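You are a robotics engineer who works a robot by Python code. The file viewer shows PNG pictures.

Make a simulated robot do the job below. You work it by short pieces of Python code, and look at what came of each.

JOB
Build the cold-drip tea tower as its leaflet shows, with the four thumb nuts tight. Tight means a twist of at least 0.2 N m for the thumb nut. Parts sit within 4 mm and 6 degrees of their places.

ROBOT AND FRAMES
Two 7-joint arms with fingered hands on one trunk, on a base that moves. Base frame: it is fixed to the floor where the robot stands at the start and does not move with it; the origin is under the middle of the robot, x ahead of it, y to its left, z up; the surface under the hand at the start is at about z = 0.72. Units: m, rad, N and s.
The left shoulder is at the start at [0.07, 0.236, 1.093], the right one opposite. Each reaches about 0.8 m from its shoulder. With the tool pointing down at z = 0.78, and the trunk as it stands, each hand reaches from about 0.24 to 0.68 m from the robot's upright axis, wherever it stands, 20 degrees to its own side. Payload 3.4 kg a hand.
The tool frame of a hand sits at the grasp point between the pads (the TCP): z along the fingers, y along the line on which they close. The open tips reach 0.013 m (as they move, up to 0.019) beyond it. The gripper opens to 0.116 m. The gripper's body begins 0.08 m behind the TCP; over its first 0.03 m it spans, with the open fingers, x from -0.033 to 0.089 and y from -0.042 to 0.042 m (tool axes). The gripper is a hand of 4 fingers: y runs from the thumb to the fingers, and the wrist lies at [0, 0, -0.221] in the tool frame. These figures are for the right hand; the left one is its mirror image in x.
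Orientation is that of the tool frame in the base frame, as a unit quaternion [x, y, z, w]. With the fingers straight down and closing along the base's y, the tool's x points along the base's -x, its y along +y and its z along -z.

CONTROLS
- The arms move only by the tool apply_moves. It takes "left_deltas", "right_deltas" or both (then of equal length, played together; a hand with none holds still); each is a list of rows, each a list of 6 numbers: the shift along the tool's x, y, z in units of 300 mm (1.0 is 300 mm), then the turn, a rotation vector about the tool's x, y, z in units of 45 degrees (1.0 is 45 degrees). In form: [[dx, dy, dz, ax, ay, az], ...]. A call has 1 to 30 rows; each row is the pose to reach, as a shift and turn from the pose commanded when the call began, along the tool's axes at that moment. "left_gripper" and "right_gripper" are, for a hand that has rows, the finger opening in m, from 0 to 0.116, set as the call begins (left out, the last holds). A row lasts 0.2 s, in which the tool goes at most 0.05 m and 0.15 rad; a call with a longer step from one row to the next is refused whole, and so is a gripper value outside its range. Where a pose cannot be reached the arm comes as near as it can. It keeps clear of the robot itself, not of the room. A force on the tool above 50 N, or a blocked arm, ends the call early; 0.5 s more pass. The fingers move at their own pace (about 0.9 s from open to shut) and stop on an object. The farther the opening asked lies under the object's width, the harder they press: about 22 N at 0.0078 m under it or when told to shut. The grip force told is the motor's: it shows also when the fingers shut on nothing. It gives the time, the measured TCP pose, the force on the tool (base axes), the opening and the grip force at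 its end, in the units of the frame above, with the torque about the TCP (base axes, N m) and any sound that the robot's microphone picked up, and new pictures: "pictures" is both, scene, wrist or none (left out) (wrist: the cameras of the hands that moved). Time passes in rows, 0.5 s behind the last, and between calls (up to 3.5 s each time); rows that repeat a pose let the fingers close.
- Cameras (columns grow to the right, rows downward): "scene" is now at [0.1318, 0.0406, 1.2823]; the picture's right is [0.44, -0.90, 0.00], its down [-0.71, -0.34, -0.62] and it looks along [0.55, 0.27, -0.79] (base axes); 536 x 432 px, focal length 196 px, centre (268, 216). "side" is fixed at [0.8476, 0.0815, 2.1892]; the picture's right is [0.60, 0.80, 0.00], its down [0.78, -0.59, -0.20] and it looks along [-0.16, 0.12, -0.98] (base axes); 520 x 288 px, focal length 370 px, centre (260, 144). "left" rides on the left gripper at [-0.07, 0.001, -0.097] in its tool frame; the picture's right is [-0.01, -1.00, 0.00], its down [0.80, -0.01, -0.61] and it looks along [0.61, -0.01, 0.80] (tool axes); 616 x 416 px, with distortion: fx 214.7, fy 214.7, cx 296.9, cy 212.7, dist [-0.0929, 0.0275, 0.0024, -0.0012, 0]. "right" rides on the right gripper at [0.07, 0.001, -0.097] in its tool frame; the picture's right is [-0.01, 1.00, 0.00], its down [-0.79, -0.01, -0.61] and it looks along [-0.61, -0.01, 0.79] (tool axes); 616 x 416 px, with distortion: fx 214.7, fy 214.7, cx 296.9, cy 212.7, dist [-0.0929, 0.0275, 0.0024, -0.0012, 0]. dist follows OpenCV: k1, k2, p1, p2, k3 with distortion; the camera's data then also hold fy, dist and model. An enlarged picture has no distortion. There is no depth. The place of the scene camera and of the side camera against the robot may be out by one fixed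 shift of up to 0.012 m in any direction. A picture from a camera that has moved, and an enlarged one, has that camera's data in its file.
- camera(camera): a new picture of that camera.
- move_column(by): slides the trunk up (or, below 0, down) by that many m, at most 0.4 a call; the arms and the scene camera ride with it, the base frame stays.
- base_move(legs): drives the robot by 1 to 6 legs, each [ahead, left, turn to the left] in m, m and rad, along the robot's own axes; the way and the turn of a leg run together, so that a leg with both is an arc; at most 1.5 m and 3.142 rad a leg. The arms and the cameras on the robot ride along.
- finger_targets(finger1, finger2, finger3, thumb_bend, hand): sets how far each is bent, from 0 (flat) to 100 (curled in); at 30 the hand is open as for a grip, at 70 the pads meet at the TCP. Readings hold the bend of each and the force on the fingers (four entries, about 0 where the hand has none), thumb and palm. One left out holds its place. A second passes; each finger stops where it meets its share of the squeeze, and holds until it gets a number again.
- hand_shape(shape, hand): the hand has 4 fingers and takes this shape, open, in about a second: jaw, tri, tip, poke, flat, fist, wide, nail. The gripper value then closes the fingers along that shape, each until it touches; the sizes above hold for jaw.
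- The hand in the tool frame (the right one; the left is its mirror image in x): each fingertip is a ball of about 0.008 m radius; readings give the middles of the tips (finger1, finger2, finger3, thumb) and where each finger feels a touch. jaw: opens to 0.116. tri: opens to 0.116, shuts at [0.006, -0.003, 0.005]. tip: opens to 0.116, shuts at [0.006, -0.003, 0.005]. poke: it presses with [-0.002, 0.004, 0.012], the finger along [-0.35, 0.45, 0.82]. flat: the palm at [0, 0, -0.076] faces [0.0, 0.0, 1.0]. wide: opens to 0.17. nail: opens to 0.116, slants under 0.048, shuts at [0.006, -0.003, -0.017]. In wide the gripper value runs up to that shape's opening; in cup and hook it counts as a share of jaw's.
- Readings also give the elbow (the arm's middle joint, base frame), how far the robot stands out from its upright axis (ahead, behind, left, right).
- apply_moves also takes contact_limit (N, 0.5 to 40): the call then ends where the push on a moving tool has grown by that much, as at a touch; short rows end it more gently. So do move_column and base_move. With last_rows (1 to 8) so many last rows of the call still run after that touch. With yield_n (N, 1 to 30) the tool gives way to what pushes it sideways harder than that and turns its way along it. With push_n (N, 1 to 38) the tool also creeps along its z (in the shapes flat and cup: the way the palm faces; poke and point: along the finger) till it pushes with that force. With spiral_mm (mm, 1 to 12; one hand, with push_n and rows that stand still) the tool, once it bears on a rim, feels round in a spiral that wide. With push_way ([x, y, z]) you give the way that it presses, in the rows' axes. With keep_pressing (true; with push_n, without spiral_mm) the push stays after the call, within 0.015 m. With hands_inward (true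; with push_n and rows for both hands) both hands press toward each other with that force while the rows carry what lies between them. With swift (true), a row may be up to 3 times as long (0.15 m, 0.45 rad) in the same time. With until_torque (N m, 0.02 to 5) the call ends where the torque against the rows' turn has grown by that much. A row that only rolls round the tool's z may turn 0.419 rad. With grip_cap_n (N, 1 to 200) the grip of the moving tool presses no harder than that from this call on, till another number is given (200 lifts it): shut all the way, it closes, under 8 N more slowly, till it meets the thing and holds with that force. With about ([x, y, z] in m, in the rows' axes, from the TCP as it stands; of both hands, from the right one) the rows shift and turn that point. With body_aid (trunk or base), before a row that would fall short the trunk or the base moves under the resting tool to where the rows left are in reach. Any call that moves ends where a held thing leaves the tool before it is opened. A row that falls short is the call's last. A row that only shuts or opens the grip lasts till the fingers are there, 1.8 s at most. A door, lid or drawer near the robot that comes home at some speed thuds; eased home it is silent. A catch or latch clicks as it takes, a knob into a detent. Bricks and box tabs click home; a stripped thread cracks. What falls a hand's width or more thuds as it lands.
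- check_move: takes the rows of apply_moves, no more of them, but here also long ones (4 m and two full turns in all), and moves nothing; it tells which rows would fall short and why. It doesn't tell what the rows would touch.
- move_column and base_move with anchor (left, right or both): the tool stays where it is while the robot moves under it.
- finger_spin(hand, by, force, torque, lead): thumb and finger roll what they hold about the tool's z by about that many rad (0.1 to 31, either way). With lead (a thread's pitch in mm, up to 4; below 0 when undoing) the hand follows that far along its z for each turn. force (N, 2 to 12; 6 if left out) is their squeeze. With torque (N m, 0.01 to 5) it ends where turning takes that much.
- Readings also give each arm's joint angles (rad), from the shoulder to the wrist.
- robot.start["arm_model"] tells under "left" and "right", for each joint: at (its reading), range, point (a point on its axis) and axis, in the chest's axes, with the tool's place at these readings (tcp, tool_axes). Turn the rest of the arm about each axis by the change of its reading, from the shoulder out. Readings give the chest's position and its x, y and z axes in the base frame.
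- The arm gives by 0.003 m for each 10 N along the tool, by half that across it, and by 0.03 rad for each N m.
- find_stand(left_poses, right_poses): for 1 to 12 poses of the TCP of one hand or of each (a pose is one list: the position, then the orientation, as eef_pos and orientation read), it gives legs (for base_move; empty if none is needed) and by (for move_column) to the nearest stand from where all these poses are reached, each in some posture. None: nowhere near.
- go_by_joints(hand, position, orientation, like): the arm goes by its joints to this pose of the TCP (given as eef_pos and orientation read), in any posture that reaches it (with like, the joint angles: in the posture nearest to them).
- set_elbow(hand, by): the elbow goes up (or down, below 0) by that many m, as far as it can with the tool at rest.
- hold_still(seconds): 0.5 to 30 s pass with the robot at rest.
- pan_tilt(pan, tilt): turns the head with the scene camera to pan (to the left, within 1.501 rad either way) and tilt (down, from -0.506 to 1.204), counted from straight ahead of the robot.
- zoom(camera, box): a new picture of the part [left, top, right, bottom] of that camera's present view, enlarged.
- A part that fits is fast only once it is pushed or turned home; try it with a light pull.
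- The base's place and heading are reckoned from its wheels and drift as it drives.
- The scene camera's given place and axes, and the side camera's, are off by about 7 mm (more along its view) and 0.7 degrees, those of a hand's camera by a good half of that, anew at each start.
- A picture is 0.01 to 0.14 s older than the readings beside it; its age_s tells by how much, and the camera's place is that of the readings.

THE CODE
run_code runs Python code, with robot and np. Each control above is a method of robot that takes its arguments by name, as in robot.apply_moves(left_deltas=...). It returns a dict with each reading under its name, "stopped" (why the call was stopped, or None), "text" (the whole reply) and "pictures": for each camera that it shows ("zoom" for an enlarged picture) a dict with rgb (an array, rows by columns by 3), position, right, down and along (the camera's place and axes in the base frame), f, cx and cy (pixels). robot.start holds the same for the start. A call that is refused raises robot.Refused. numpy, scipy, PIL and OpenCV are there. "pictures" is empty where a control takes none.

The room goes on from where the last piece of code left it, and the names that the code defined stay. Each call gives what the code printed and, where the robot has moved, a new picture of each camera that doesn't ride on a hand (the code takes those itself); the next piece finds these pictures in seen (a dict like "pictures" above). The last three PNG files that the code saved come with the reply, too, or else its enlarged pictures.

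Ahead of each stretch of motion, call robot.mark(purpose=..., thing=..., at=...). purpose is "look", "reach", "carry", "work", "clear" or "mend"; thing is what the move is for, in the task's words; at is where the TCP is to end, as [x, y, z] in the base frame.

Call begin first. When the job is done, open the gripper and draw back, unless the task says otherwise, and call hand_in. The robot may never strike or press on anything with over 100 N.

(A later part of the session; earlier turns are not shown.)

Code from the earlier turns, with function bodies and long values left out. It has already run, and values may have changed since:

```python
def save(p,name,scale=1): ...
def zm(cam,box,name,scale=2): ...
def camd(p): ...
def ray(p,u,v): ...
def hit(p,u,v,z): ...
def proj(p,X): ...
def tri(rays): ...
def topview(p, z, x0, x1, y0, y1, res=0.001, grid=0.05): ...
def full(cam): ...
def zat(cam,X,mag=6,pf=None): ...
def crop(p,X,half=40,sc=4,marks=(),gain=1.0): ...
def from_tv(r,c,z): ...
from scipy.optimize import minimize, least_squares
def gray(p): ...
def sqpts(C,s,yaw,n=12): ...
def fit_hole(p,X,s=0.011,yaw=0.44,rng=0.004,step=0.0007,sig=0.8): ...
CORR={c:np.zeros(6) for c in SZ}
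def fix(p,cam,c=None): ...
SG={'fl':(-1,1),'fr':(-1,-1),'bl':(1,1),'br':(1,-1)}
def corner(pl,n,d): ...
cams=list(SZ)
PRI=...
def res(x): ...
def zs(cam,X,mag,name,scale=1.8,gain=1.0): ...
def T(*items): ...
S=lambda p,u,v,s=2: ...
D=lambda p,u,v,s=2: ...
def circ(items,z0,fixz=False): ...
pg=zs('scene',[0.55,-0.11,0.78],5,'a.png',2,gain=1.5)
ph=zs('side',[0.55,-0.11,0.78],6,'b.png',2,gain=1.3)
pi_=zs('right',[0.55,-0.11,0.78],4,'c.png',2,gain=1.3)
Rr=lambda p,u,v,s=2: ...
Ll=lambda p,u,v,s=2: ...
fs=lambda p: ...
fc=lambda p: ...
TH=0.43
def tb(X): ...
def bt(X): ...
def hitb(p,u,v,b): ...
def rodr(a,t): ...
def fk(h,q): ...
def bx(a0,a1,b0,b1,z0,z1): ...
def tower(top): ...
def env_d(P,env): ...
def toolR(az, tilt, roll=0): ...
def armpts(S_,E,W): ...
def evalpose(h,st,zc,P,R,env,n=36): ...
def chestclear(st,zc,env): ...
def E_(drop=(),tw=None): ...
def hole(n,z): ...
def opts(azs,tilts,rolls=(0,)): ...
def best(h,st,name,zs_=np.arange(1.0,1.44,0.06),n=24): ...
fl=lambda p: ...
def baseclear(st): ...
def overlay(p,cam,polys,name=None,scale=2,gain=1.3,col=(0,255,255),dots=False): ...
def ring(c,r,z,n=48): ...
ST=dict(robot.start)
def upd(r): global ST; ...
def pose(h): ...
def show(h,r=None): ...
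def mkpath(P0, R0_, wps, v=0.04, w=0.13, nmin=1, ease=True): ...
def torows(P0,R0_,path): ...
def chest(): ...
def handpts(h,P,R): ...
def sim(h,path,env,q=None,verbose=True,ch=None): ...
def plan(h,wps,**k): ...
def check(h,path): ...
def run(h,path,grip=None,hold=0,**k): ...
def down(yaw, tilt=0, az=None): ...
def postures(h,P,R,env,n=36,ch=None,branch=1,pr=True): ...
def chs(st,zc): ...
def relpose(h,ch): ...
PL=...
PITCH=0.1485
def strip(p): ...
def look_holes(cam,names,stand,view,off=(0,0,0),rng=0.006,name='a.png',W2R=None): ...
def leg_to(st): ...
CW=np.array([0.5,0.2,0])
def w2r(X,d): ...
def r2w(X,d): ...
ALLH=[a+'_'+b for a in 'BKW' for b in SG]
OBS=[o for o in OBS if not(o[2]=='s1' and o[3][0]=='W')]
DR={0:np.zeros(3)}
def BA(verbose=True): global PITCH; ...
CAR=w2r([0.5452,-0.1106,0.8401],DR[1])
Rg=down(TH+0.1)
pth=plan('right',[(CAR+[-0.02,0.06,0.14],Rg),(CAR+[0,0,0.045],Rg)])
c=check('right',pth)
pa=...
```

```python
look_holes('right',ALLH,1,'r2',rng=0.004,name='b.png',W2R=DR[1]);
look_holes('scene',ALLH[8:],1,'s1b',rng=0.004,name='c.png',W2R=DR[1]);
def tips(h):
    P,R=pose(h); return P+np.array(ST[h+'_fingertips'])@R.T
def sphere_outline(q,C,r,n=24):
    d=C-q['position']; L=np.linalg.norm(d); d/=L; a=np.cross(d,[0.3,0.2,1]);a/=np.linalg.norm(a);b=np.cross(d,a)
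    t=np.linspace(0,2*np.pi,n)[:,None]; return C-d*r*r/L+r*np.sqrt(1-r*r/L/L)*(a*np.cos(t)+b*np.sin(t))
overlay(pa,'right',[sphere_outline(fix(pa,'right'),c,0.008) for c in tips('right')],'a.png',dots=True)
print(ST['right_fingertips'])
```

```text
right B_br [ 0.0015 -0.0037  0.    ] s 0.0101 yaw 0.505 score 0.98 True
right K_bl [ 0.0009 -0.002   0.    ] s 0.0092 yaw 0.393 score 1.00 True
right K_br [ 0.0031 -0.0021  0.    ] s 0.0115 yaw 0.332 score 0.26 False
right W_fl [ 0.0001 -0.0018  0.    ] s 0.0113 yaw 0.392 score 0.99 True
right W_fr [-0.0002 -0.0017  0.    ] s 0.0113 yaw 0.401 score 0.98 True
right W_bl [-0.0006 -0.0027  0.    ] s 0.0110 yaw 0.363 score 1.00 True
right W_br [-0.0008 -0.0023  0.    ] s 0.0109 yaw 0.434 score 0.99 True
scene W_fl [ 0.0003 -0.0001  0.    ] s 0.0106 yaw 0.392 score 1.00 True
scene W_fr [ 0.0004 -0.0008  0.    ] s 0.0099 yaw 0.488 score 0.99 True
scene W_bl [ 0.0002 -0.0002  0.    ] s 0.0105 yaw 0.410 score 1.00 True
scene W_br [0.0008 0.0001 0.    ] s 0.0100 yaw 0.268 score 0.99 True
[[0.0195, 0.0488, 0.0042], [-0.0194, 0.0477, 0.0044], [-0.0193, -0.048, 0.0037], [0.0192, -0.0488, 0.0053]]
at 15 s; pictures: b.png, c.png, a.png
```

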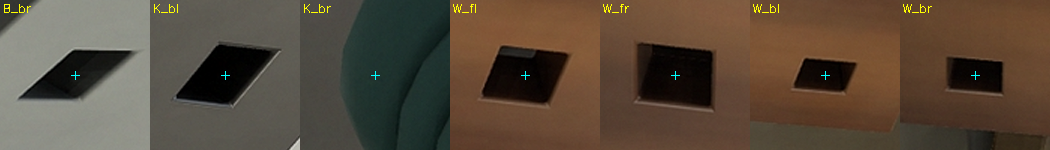

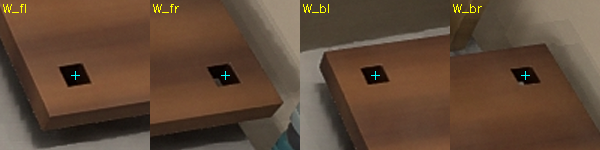

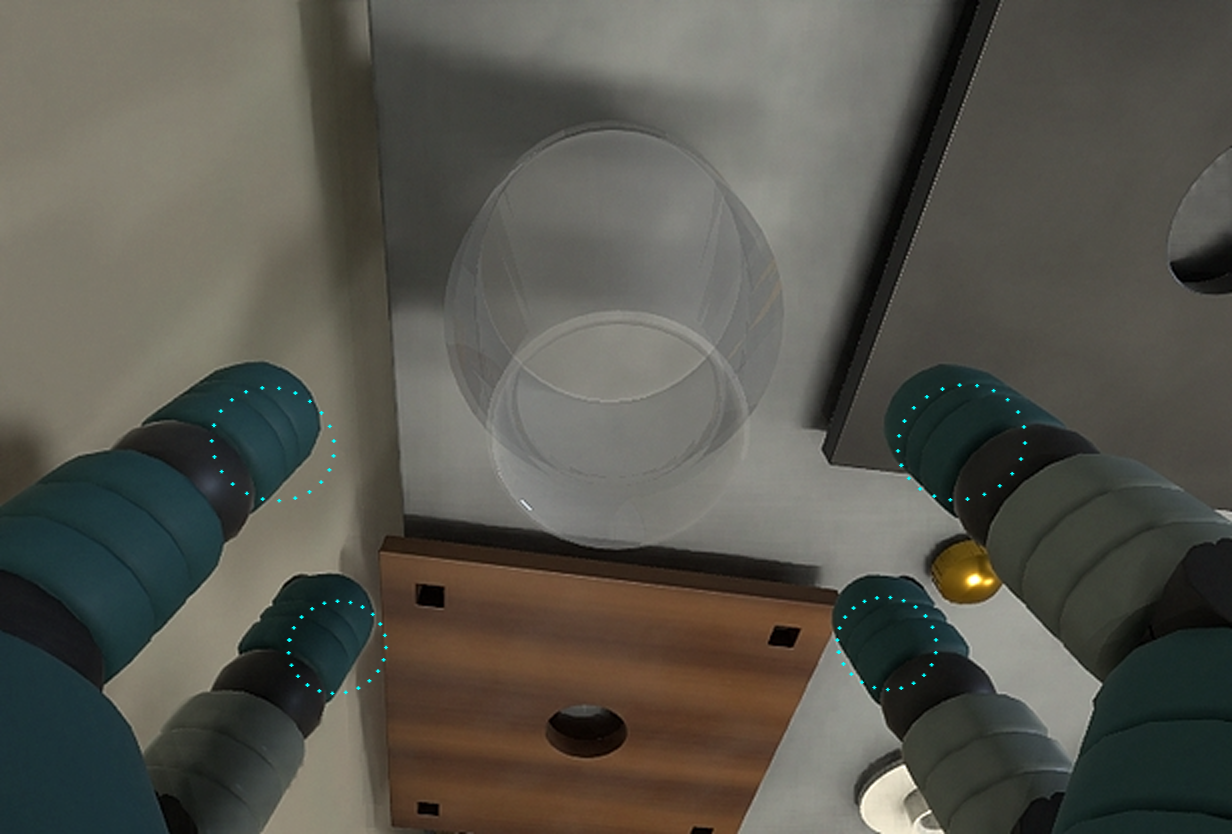

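```python
BA()
c,e=circ([(pa,'right',2,[(490,435),(620,310),(749,425),(620,548),(527,345),(712,342)])],0.8395,True); print('rim',c,e)
c2,e=circ([(pa,'right',2,[(481,265),(612,128),(742,265),(608,402)])],0.724,True); print('foot',c2,e)
overlay(pa,'right',[sphere_outline(fix(pa,'right'),c_,0.008) for c_ in tips('right')],'a.png',dots=True)
```

```text
scene [-0.0038 -0.0145 -0.0075 -0.0046  0.0051  0.0076] [0.0019 0.0027 0.0034 0.0017 0.0021 0.0022]
side [ 0.0018 -0.0003 -0.0104  0.0019  0.0008 -0.0064] [0.0052 0.0041 0.0045 0.0025 0.0034 0.0027]
left [-0.0006  0.0026 -0.0005 -0.0001  0.0004  0.0088] [0.0018 0.0029 0.0031 0.002  0.002  0.0023]
right [-0.0026 -0.0041  0.0093 -0.0013  0.0005 -0.0055] [0.0019 0.0027 0.0034 0.0018 0.0022 0.0023]
{'B': array([0.345 , 0.336 , 0.7475, 0.5128]), 'K': array([0.4303, 0.0344, 0.7474, 0.4071]), 'W': array([ 0.7258, -0.0168,  0.7474,  0.3835])} [0.002  0.0018 0.0038 0.0026] 0.14988091151548605 0.0003358180255197785
{0: array([0., 0., 0.]), 1: array([-0.0002, -0.0054, -0.0068])}
rms 0.33415723205386993
('left', 'l1') [-0.0001  0.     -0.0001  0.0003 -0.0005  0.0004]
('left', 'l2') [ 0.0001 -0.0002  0.     -0.0001  0.0006 -0.0001]
('left', 'v0') [-0.      0.0004  0.0001 -0.0002 -0.      0.0003]
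('right', 'r1') [-0.0002 -0.0004  0.0002  0.0003 -0.0002  0.001 ]
('right', 'r2') [ 0.0001 -0.     -0.     -0.0009  0.0014 -0.0007]
('right', 'v0') [-0.0001  0.0001  0.      0.0004 -0.001  -0.0007]
('scene', 's1') [-0.0003 -0.     -0.0005 -0.0005  0.0001 -0.0003]
('scene', 's1b') [ 0.0001 -0.      0.0003  0.0001 -0.0001  0.0008]
('scene', 'v0') [ 0.0001 -0.      0.0001  0.0002  0.0003 -0.0002]
rim [ 0.5436 -0.1172  0.0267  0.8395] 0.0003
foot [ 0.5434 -0.1175  0.0435  0.724 ] 0.0001
at 15 s; pictures: a.png
```

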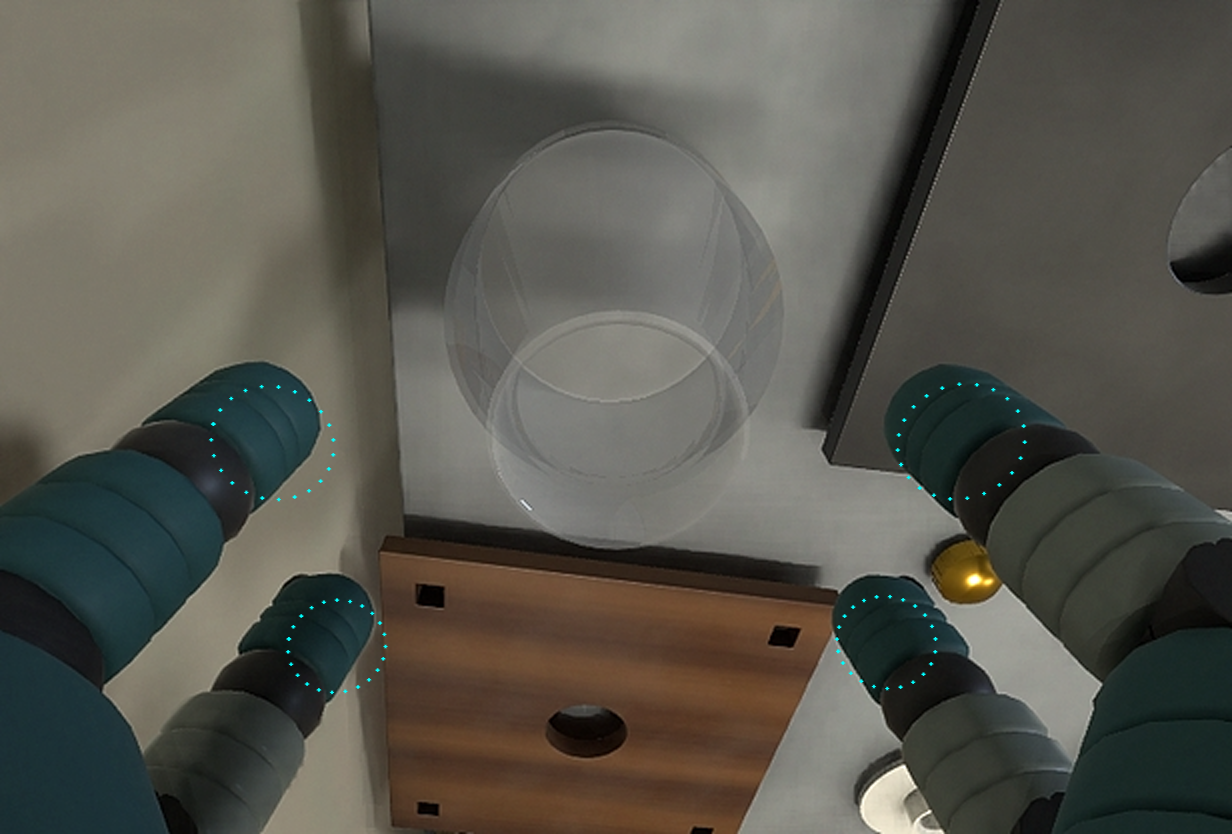

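```python
G=np.array([0.5437,-0.1154,0.8285])
robot.mark(purpose='reach',thing='carafe',at=[float(x) for x in G])
r=run('right',plan('right',[(G,Rg)],v=0.025)); show('right')
P,R=pose('right')
r=run('right',[(P,R)]*2,grip=0.0,grip_cap_n=14); show('right'); print(ST['right_fingertips'])
pa=zat('right',CAR,1.8); save(pa,'a.png',2)
```

```text
right t=15.9 stop: None | P [ 0.5438 -0.1143  0.8274] tb [ 0.4466 -0.3306  0.8274] zaxis [ 0.001  0.004 -1.   ] yaw 0.532 
   F [0.5, -0.2, -0.5] T [0.0, 0.0, 0.01] gap 0.0794 grip 0.0 ff [0.0, 0.1, 0.1, 0.0, 0.0, 0.1] 
   q [1.447, 1.957, -2.005, 1.747, -1.623, 1.019, 1.538] elbow tb [ 0.187 -0.32   1.21 ] chest [-0.0133, 0.175, 1.2113]
   extra {"right joints allow a turn about the tool's z of": [1.396, -4.538]}
right t=18.5 stop: None | P [ 0.5439 -0.1144  0.8271] tb [ 0.4467 -0.3307  0.8271] zaxis [ 0.001  0.004 -1.   ] yaw 0.532 
   F [0.6, -0.5, 0.9] T [0.03, -0.02, 0.01] gap 0.0306 grip 10.0 ff [6.3, 10.3, 9.2, 0.0, 7.6, 0.0] 
   q [1.447, 1.957, -2.007, 1.747, -1.623, 1.018, 1.538] elbow tb [ 0.187 -0.32   1.21 ] chest [-0.0132, 0.1749, 1.2114]
   extra {'left_mean force': [0.0, 0.16, -0.09], 'right_mean force': [-0.05, -0.11, -0.06], 'right_touch': [[0.0142, 0.0161, 0.0049], [-0.0167, 0.0212, 0.0036], [-0.016, -0.0231, 0.0032], [0.0145, -0.0172, 0.0022]], "right joints allow a turn about the tool's z of": [1.396, -4.538]}
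[[0.0183, 0.019, 0.0032], [-0.0185, 0.0259, 0.0051], [-0.0179, -0.0272, 0.0045], [0.0199, -0.0201, 0.0039]]
at 18 s; pictures: scene, side, a.png
```

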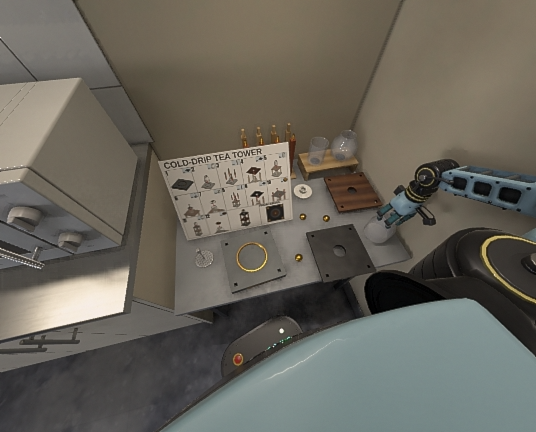

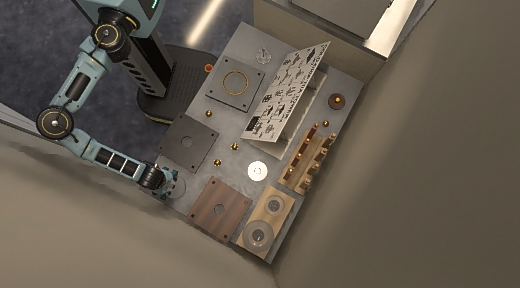

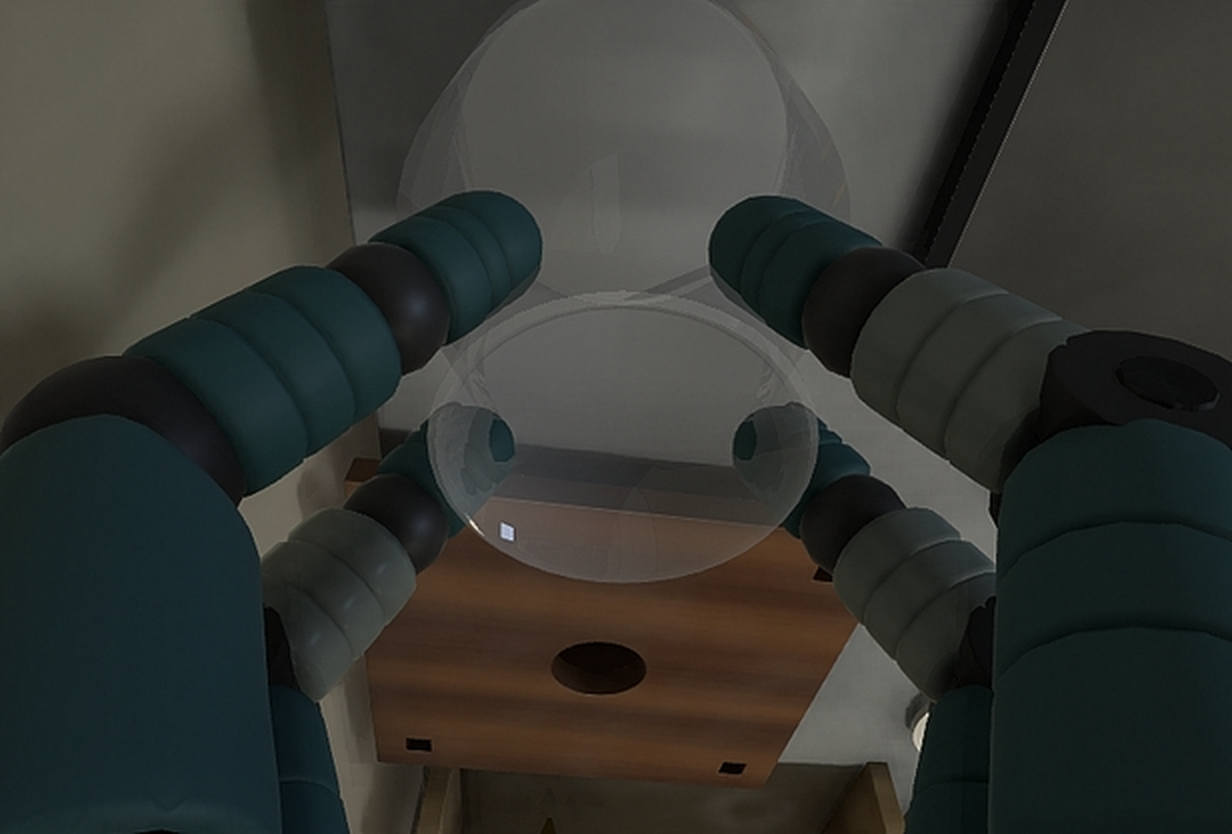

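```python
c,e=circ([(pa,'right',2,[(428,435),(625,290),(818,437),(622,582),(480,537),(770,535),(490,333),(760,335)])],0.8395,True); print('rim',c,e)
P,R=pose('right'); print('in tool',R.T@(np.r_[c[:2],0.8395]-P))
print('cam in tool',R.T@(fix(pa,'right')['position']-P),R.T@(pa['position']-P))
overlay(pa,'right',[sphere_outline(fix(pa,'right'),c_,0.008) for c_ in tips('right')],'a.png',dots=True,gain=1.8)
```

```text
rim [ 0.5462 -0.1156  0.0273  0.8395] 0.0003
in tool [-0.0014 -0.0022 -0.0124]
cam in tool [ 0.0678 -0.0013 -0.0881] [ 0.0702  0.0013 -0.098 ]
at 18 s; pictures: a.png
```

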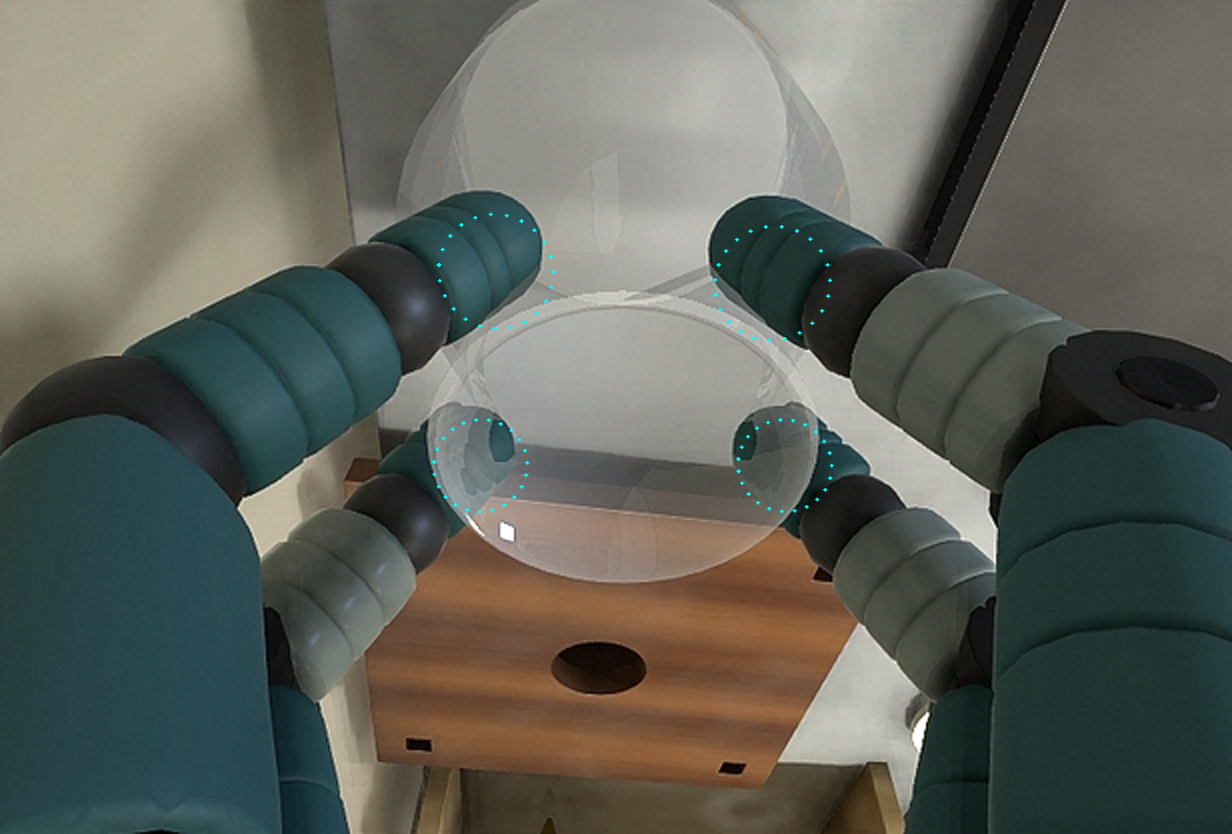

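```python
src=open('kin.py').read()
PRI['right']=[.0004,.001,.003,.006,.006,.006]; PM={c:np.zeros(6) for c in cams}; PM['right']=np.array([-0.001,-0.001,0.009,0,0,0])
import inspect
def BA(verbose=True):
    global PITCH
    stands=sorted({o[1] for o in OBS}-{0}); views=sorted({(o[0],o[2]) for o in OBS if o[0]!='side'})
    n0=24+12+1; n1=n0+3*len(stands)
    def res(x):
        C={c:x[6*i:6*i+6] for i,c in enumerate(cams)}; P_={k:x[24+4*i:28+4*i] for i,k in enumerate('BKW')}; d=x[36]
        dr={0:np.zeros(3),**{s:x[n0+3*i:n0+3*i+3] for i,s in enumerate(stands)}}
        V={v:x[n1+6*i:n1+6*i+6] for i,v in enumerate(views)}
        cache={}; r=[]
        for cam,s,view,n,p,uv in OBS:
            if (cam,view) not in cache: cache[cam,view]=fix(p,cam,C[cam]+V.get((cam,view),0))
            q=dict(cache[cam,view]); q['f'],q['cx'],q['cy']=p['f'],p['cx'],p['cy']
            X=corner(P_[n[0]],n[2:],d)
            if cam!='side': X=w2r(X,dr[s])
            r+=list((proj(q,X)-uv)/(0.7 if cam in('left','right') else 0.4))
        for c in cams: r+=list((C[c]-PM[c])/PRI[c])
        for s in stands: r+=list(dr[s]/[.01,.01,.02])
        for v in views: r+=list(V[v]/[.001,.001,.001,.002,.002,.002])
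        r.append((d-0.15)/0.0001)
        return np.array(r)
    x0=np.r_[np.concatenate([CORR[c] for c in cams]),np.concatenate([PL[k] for k in 'BKW']),PITCH,np.concatenate([DR.get(s,np.zeros(3)) for s in stands]),np.zeros(6*len(views))]
    r=least_squares(res,x0,x_scale=0.01,loss='soft_l1',max_nfev=30); x=r.x; sd=np.sqrt(np.diag(np.linalg.inv(r.jac.T@r.jac)))
    for i,c in enumerate(cams): CORR[c]=x[6*i:6*i+6]
    for i,k in enumerate('BKW'): PL[k]=x[24+4*i:28+4*i]
    PITCH=x[36]
    for i,s in enumerate(stands): DR[s]=x[n0+3*i:n0+3*i+3]
    if verbose:
        for i,c in enumerate(cams): print(c,CORR[c],sd[6*i:6*i+6])
        print(PL,sd[24:28],PITCH,sd[36]); print(DR); print('rms',np.sqrt(np.mean(r.fun[:2*len(OBS)]**2)))
BA()
BC=w2r(PL['B'][:3],DR[1]); print('base centre',BC)
P,R=pose('right'); Rp=down(TH+0.75); off=np.array([-0.003,-0.0006,0])
Tg=np.r_[BC[:2],P[2]+0.0265+0.02]-Rp@off
pth=plan('right',[(P+[0,0.002,0.035],Rg),(P+[-0.03,0.10,0.085],down(TH+0.2)),(Tg+[0.02,-0.06,0.03],Rp),(Tg,Rp)])
sim('right',pth,E_(['carafe'])); c=check('right',pth); print(len(pth),c)
if 'every row' in c:
    robot.mark(purpose='carry',thing='carafe',at=[float(x) for x in Tg-[0,0,0.02]])
    r=run('right',pth,hold=2); show('right'); print(Tg,ST['right_fingertips'])
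    pa=zat('right',BC,2.5); save(pa,'a.png',2)
    pb=zat('scene',BC+[0,0,0.03],5); save(pb,'b.png',2)
```

```text
scene [-0.0048 -0.0163 -0.0077 -0.0047  0.0044  0.0071] [0.0015 0.0018 0.0023 0.0017 0.0021 0.0022]
side [ 0.0034 -0.0005 -0.0123  0.0018  0.0012 -0.0072] [0.0053 0.004  0.0024 0.0025 0.0035 0.0027]
left [-0.0021  0.0021 -0.0022 -0.0001  0.0009  0.0083] [0.0012 0.0022 0.0019 0.002  0.002  0.0023]
right [-0.0011 -0.0018  0.0096 -0.0011  0.0006 -0.0063] [0.0004 0.0013 0.0022 0.0018 0.0022 0.0022]
{'B': array([0.3463, 0.3375, 0.7483, 0.5134]), 'K': array([0.4319, 0.0357, 0.7483, 0.4078]), 'W': array([ 0.7276, -0.0153,  0.7483,  0.3842])} [0.0017 0.0011 0.0021 0.0026] 0.14998579144088872 9.711701361106723e-05
{0: array([0., 0., 0.]), 1: array([-0.0007, -0.0048, -0.0067])}
rms 0.3351838524419099
base centre [0.3466 0.3338 0.7483]
0 [ 1.45  1.99 -1.94  1.78 -1.62  1.09  1.53] E [ 0.18 -0.32  1.21] arm 0.041 rightwall11 hand 0.046 rightwall0 err 0.000 self 0.176
3 [ 1.47  2.01 -1.76  2.06 -1.67  1.3   1.73] E [ 0.17 -0.32  1.22] arm 0.050 rightwall5 hand 0.129 rightwall0 err 0.000 self 0.176
6 [ 1.46  1.82 -1.76  2.28 -1.75  1.33  1.96] E [ 0.23 -0.32  1.21] arm 0.052 rightwall5 hand 0.230 leaflet3 err 0.000 self 0.183
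9 [ 1.46  1.48 -1.77  2.37 -1.81  1.36  2.22] E [ 0.31 -0.29  1.2 ] arm 0.079 rightwall5 hand 0.212 leaflet4 err 0.000 self 0.169
12 [ 1.45  1.02 -1.75  2.27 -1.81  1.39  2.38] E [ 0.41 -0.21  1.19] arm 0.158 rightwall5 hand 0.212 leaflet4 err 0.000 self 0.154
15 [ 1.39  0.73 -1.76  2.05 -1.84  1.36  2.46] E [ 0.44 -0.14  1.17] arm 0.229 rightwall5 hand 0.191 leaflet4 err 0.000 self 0.129
15 [ 1.39  0.73 -1.76  2.05 -1.84  1.36  2.46] E [ 0.44 -0.14  1.17] arm 0.229 rightwall5 hand 0.191 leaflet4 err 0.000 self 0.129
MIN arm 0.041 hand 0.046 jointmargin 0.14
16 every row is in reach
right t=23.0 stop: None | P [0.3475 0.3337 0.8717] tb [0.455  0.1585 0.8717] zaxis [-0.003 -0.002 -1.   ] yaw 1.177 
   F [0.3, -0.3, -2.0] T [-0.02, -0.06, -0.01] gap 0.0305 grip 13.9 ff [10.9, 14.1, 13.6, 0.0, 12.1, 0.1] 
   q [1.395, 0.719, -1.782, 2.037, -1.84, 1.342, 2.461] elbow tb [ 0.446 -0.137  1.167] chest [-0.0114, 0.1771, 1.215]
   extra {'left_mean force': [-0.07, -0.06, 0.16], 'right_mean force': [0.11, 0.35, -2.4], 'right_touch': [[0.0138, 0.0158, 0.0057], [-0.0153, 0.0208, 0.0044], [-0.016, -0.0232, 0.004], [0.0139, -0.0173, 0.0059]], "right joints allow a turn about the tool's z of": [0.524, -5.411]}
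[0.3449 0.3312 0.8736] [[0.0181, 0.0183, 0.0034], [-0.0194, 0.0249, 0.0047], [-0.0179, -0.0272, 0.0045], [0.0188, -0.0192, 0.0026]]
at 23 s; pictures: scene, side, a.png, b.png
```

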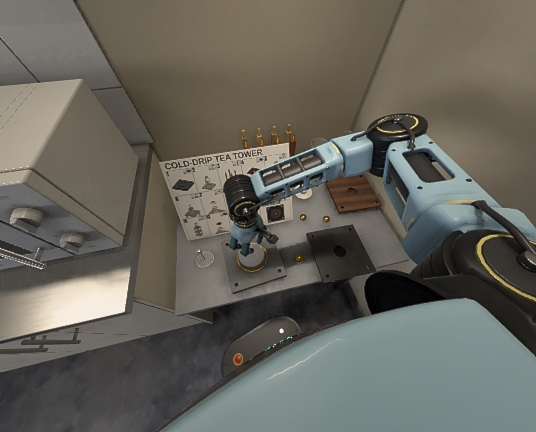

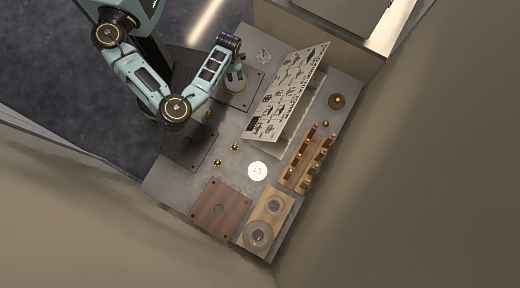

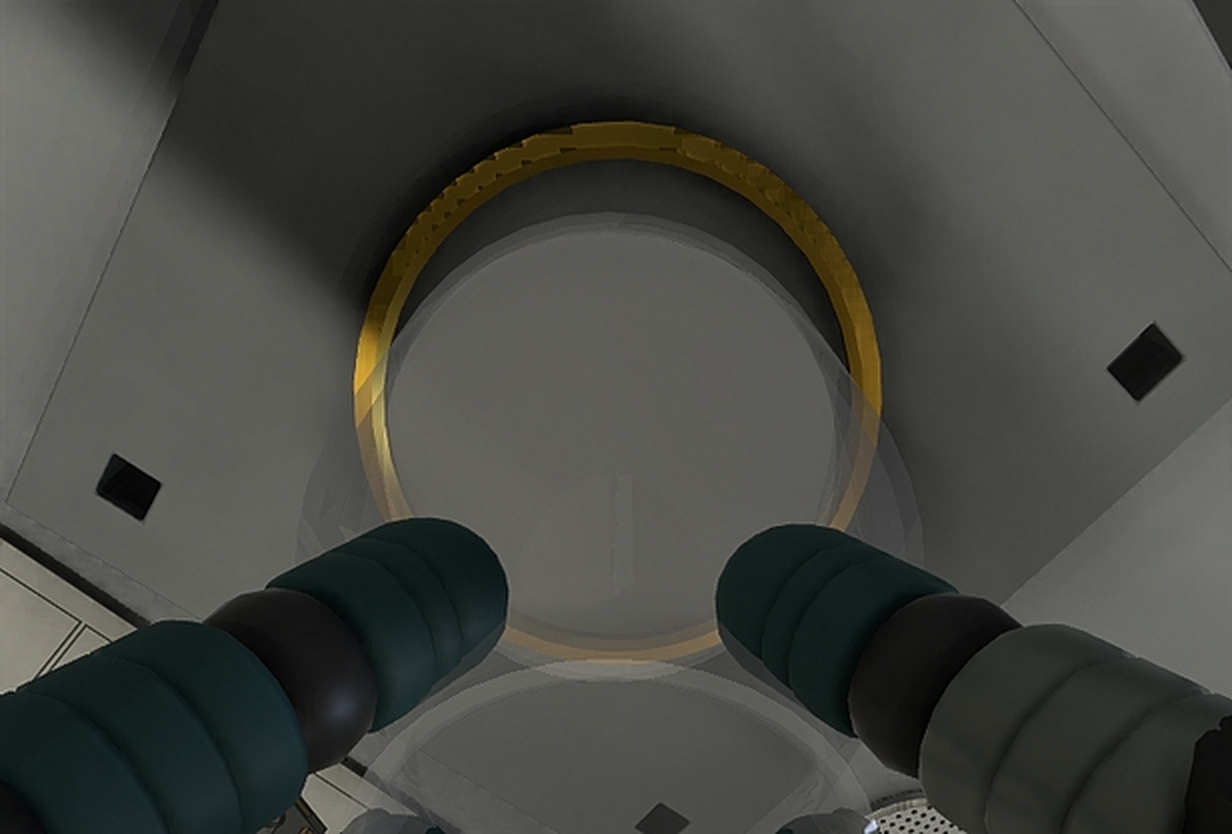

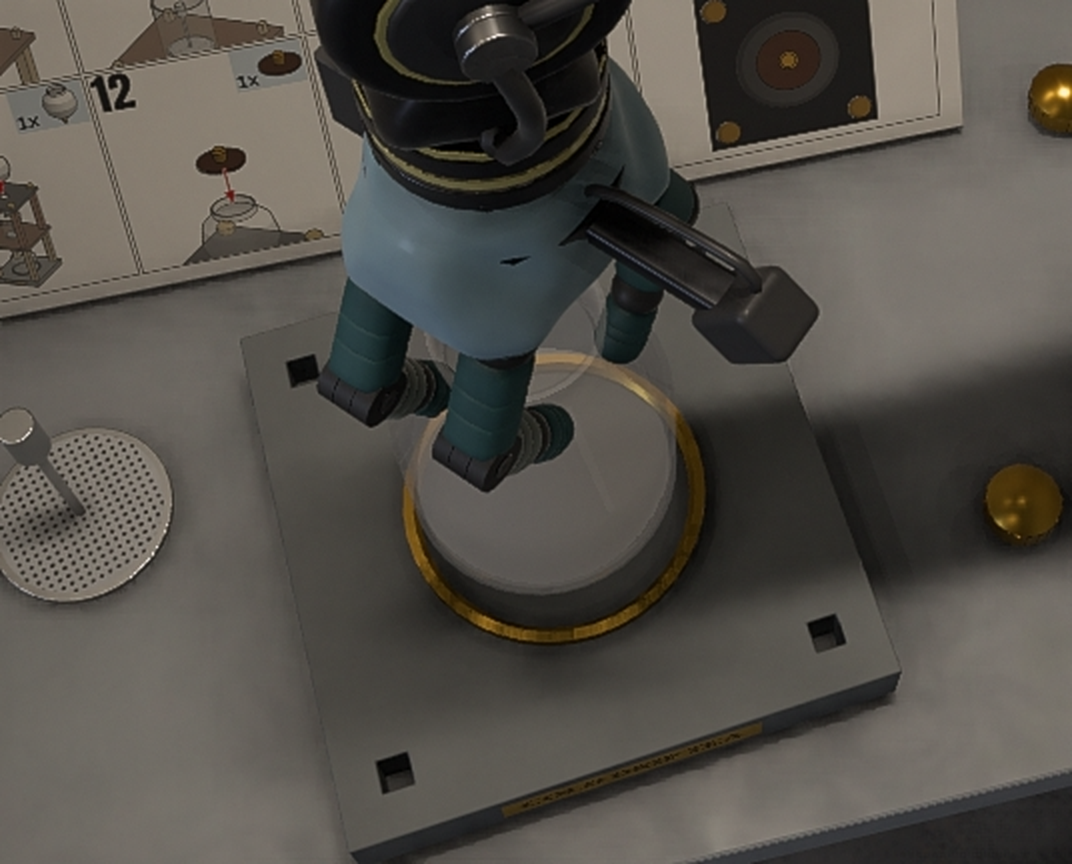

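```python
zf=0.724+(0.8717-0.8271)
print('foot R',circ([(pa,'right',2,[(388,405),(610,230),(835,425),(610,680),(450,292),(765,290)])],zf,True))
print('foot S',circ([(pb,'scene',2,[(416,470),(545,588),(671,462),(470,563),(635,545)])],zf,True))
print('ring R',circ([(pa,'right',2,[(353,395),(620,121),(883,395),(430,203),(805,205)])],0.751,True))
print('ring S',circ([(pb,'scene',2,[(402,500),(555,644),(706,490),(560,351),(455,609),(665,595)])],0.751,True))
look_holes('right',ALLH[:4],1,'r3',rng=0.004,name='b.png',W2R=DR[1]);
```

```text
foot R (array([0.3502, 0.3364, 0.0437, 0.7686]), np.float64(0.0003))
foot S (array([0.3522, 0.3367, 0.0439, 0.7686]), np.float64(0.0009))
ring R (array([0.3474, 0.3338, 0.054 , 0.751 ]), np.float64(0.0003))
ring S (array([0.3486, 0.3332, 0.0536, 0.751 ]), np.float64(0.0006))
right B_fl [ 0.0001 -0.001   0.    ] s 0.0107 yaw 0.501 score 0.98 True
right B_bl [ 0.0002 -0.0011  0.    ] s 0.0109 yaw 0.508 score 0.84 False
right B_br [ 0.0002 -0.0012  0.    ] s 0.0107 yaw 0.507 score 0.99 True
at 23 s; pictures: b.png
```

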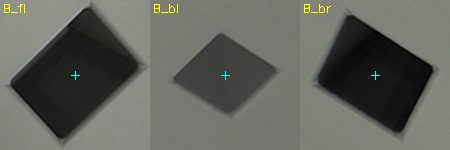

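```python
P,R=pose('right'); d=np.array([-0.003,-0.003,0])
pth=[(P+d+[0,0,-z],R) for z in (0.006,0.011,0.015,0.019,0.022,0.025)]
r=run('right',pth,contact_limit=3.0); show('right')
pb=zat('scene',BC+[0,0,0.03],5); save(pb,'b.png',1.6)
pa=zat('right',BC,2.5); save(pa,'a.png',1.4)
```

```text
right t=24.8 stop: stopped in row 6 (right hand): the force on the tool changed by as much as was asked; the commanded pose now lies on the row's line, as far along as the tool got | P [0.3438 0.3308 0.8551] tb [0.4504 0.1574 0.8551] zaxis [-0.002 -0.001 -1.   ] yaw 1.177 
   F [-0.2, 0.5, -1.6] T [-0.01, 0.03, 0.03] gap 0.0305 grip 14.2 ff [10.9, 14.3, 13.7, 0.0, 12.2, 0.0] 
   q [1.36, 0.71, -1.801, 2.026, -1.883, 1.318, 2.471] elbow tb [ 0.446 -0.139  1.162] chest [-0.0114, 0.1773, 1.2149]
   extra {'right_touch': [[0.0135, 0.0154, 0.006], [-0.0158, 0.0206, 0.004], [-0.0165, -0.0226, 0.0038], [0.014, -0.0169, 0.0061]], "right joints allow a turn about the tool's z of": [0.524, -5.411], 'stopped in row 6 (right hand)': "the force on the tool changed by as much as was asked; the commanded pose now lies on the row's line, as far along as the tool got"}
at 25 s; pictures: scene, side, b.png, a.png
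```

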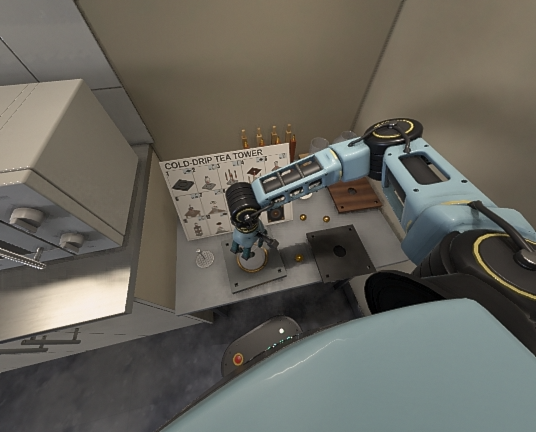

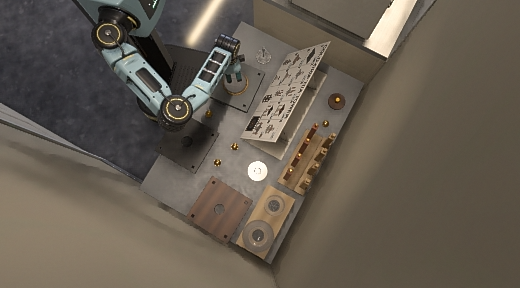

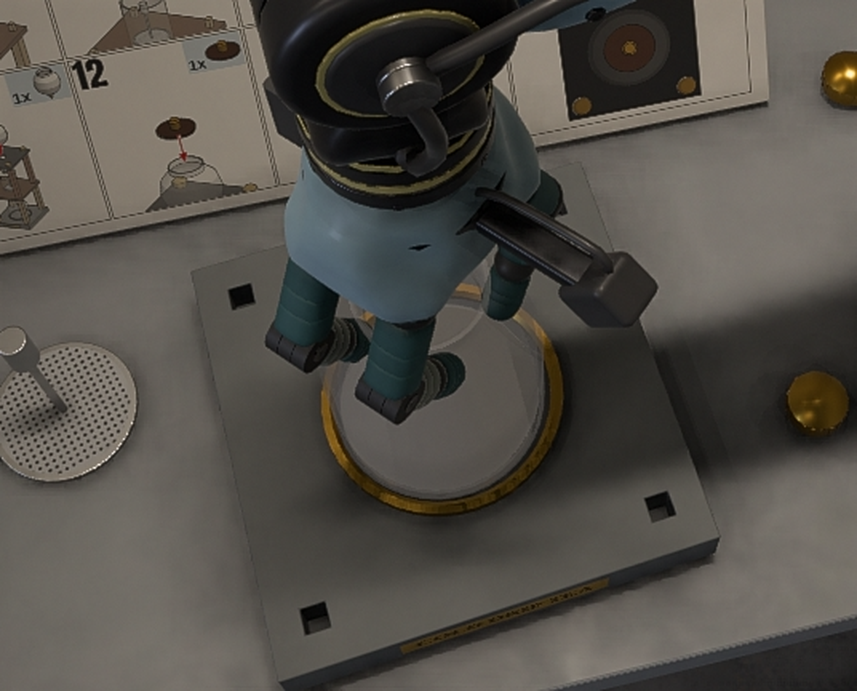

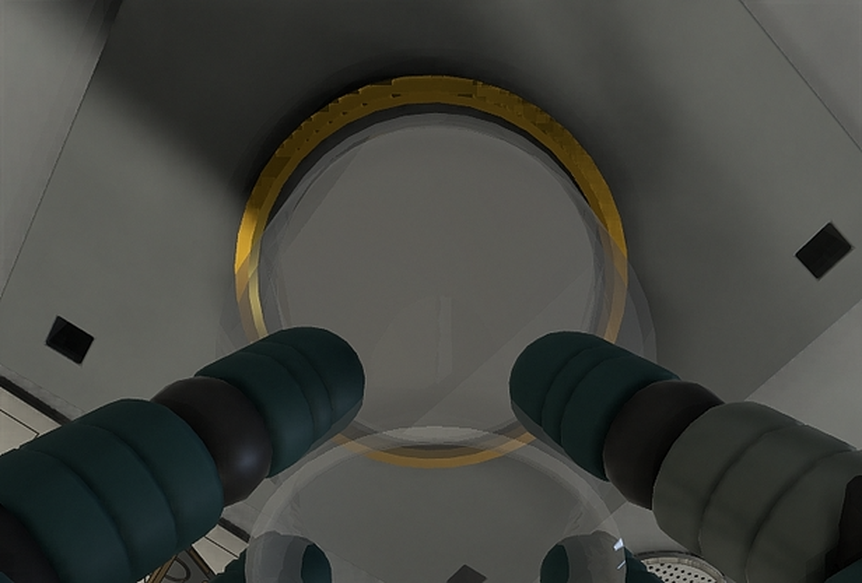

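```python
P,R=pose('right')
robot.mark(purpose='clear',thing='carafe',at=[float(x) for x in P+[0,0,0.17]])
pth=[(P-[0,0,0.0005],R)]*3+mkpath(P,R,[(P+[0,0,0.05],R),(P+[0.02,-0.01,0.17],down(TH+0.55))])
sim('right',pth,E_(['carafe']),verbose=False)
r=run('right',pth,grip=0.075); show('right')
robot.mark(purpose='reach',thing='light post',at=[0.77,0.46,0.89])
r=upd(robot.hand_shape(shape='tip',hand='right')); print(r['text'])
pa=full('right'); save(pa,'a.png',1.8)
pb=zat('scene',pose('right')[0],3); save(pb,'b.png',1.8)
```

```text
right t=27.9 stop: None | P [0.364  0.3204 1.0246] tb [0.4644 0.1395 1.0246] zaxis [ 0.004  0.002 -1.   ] yaw 0.981 
   F [0.2, -0.6, 0.4] T [0.01, -0.03, -0.01] gap 0.0766 grip 0.1 ff [0.0, 0.0, 0.1, 0.0, 0.0, 0.1] 
   q [1.621, 0.831, -1.532, 2.145, -1.506, 1.614, 2.611] elbow tb [ 0.438 -0.164  1.231] chest [-0.012, 0.1751, 1.2191]
   extra {"right joints allow a turn about the tool's z of": [0.349, -5.585]}
clock: 28.8
left_eef_pos: [0.0442, 0.615, 1.1708]
left_orientation: [-0.343, 0.939, -0.001, -0.001]
left_wrist_force: [-0.1, 0.4, -0.7]
left_ft_torque: [-0.01, 0.02, -0.01]
left_finger_gap: 0.1158
left_grip_force: 0.0
left_shape: jaw
left_bend: [30.0, 30.0, 30.0, 30.0]
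left_finger forces: [0.0, 0.0, 0.0, 0.0, 0.0, 0.0]
left_fingertips: [[-0.0194, 0.066, 0.0053], [0.0188, 0.066, 0.0052], [0.0191, -0.0663, 0.0051], [-0.0185, -0.0661, 0.0053]]
left_joint angles: [0.206, 2.218, 0.194, 2.192, -0.815, 1.513, -0.977]
left_elbow: [-0.2561, 0.5579, 1.3914]
right_eef_pos: [0.3639, 0.3207, 1.0245]
right_orientation: [-0.471, 0.882, -0.001, 0.001]
right_wrist_force: [0.0, 0.5, 0.3]
right_ft_torque: [0.02, -0.02, -0.01]
right_finger_gap: 0.1146
right_grip_force: 0.1
right_shape: tip
right_bend: [30.0, 30.0, 30.0, 31.0]
right_finger forces: [0.1, 0.0, 0.1, 0.1, 0.0, 0.1]
right_fingertips: [[0.0194, 0.0665, 0.0037], [-0.0191, 0.0655, 0.004], [-0.019, -0.0656, 0.0052], [0.0184, -0.0657, 0.005]]
right_joint angles: [1.621, 0.829, -1.532, 2.145, -1.506, 1.614, 2.611]
right_elbow: [0.4661, 0.0333, 1.2306]
trunk travel left (down, up): [-0.726, 0.214]
robot x, y, heading: [-0.0143, 0.1757, 0.7]
stands out: [0.428, 0.263, 0.529, 0.479]
chest position: [-0.012, 0.1753, 1.2191]
chest axes: [[0.7633, 0.6461, -0.0019], [-0.6461, 0.7633, -0.0004], [0.0012, 0.0016, 1.0]]
head pan, tilt: [-0.499, 0.998]
at 29 s; pictures: scene, side, a.png, b.png
```

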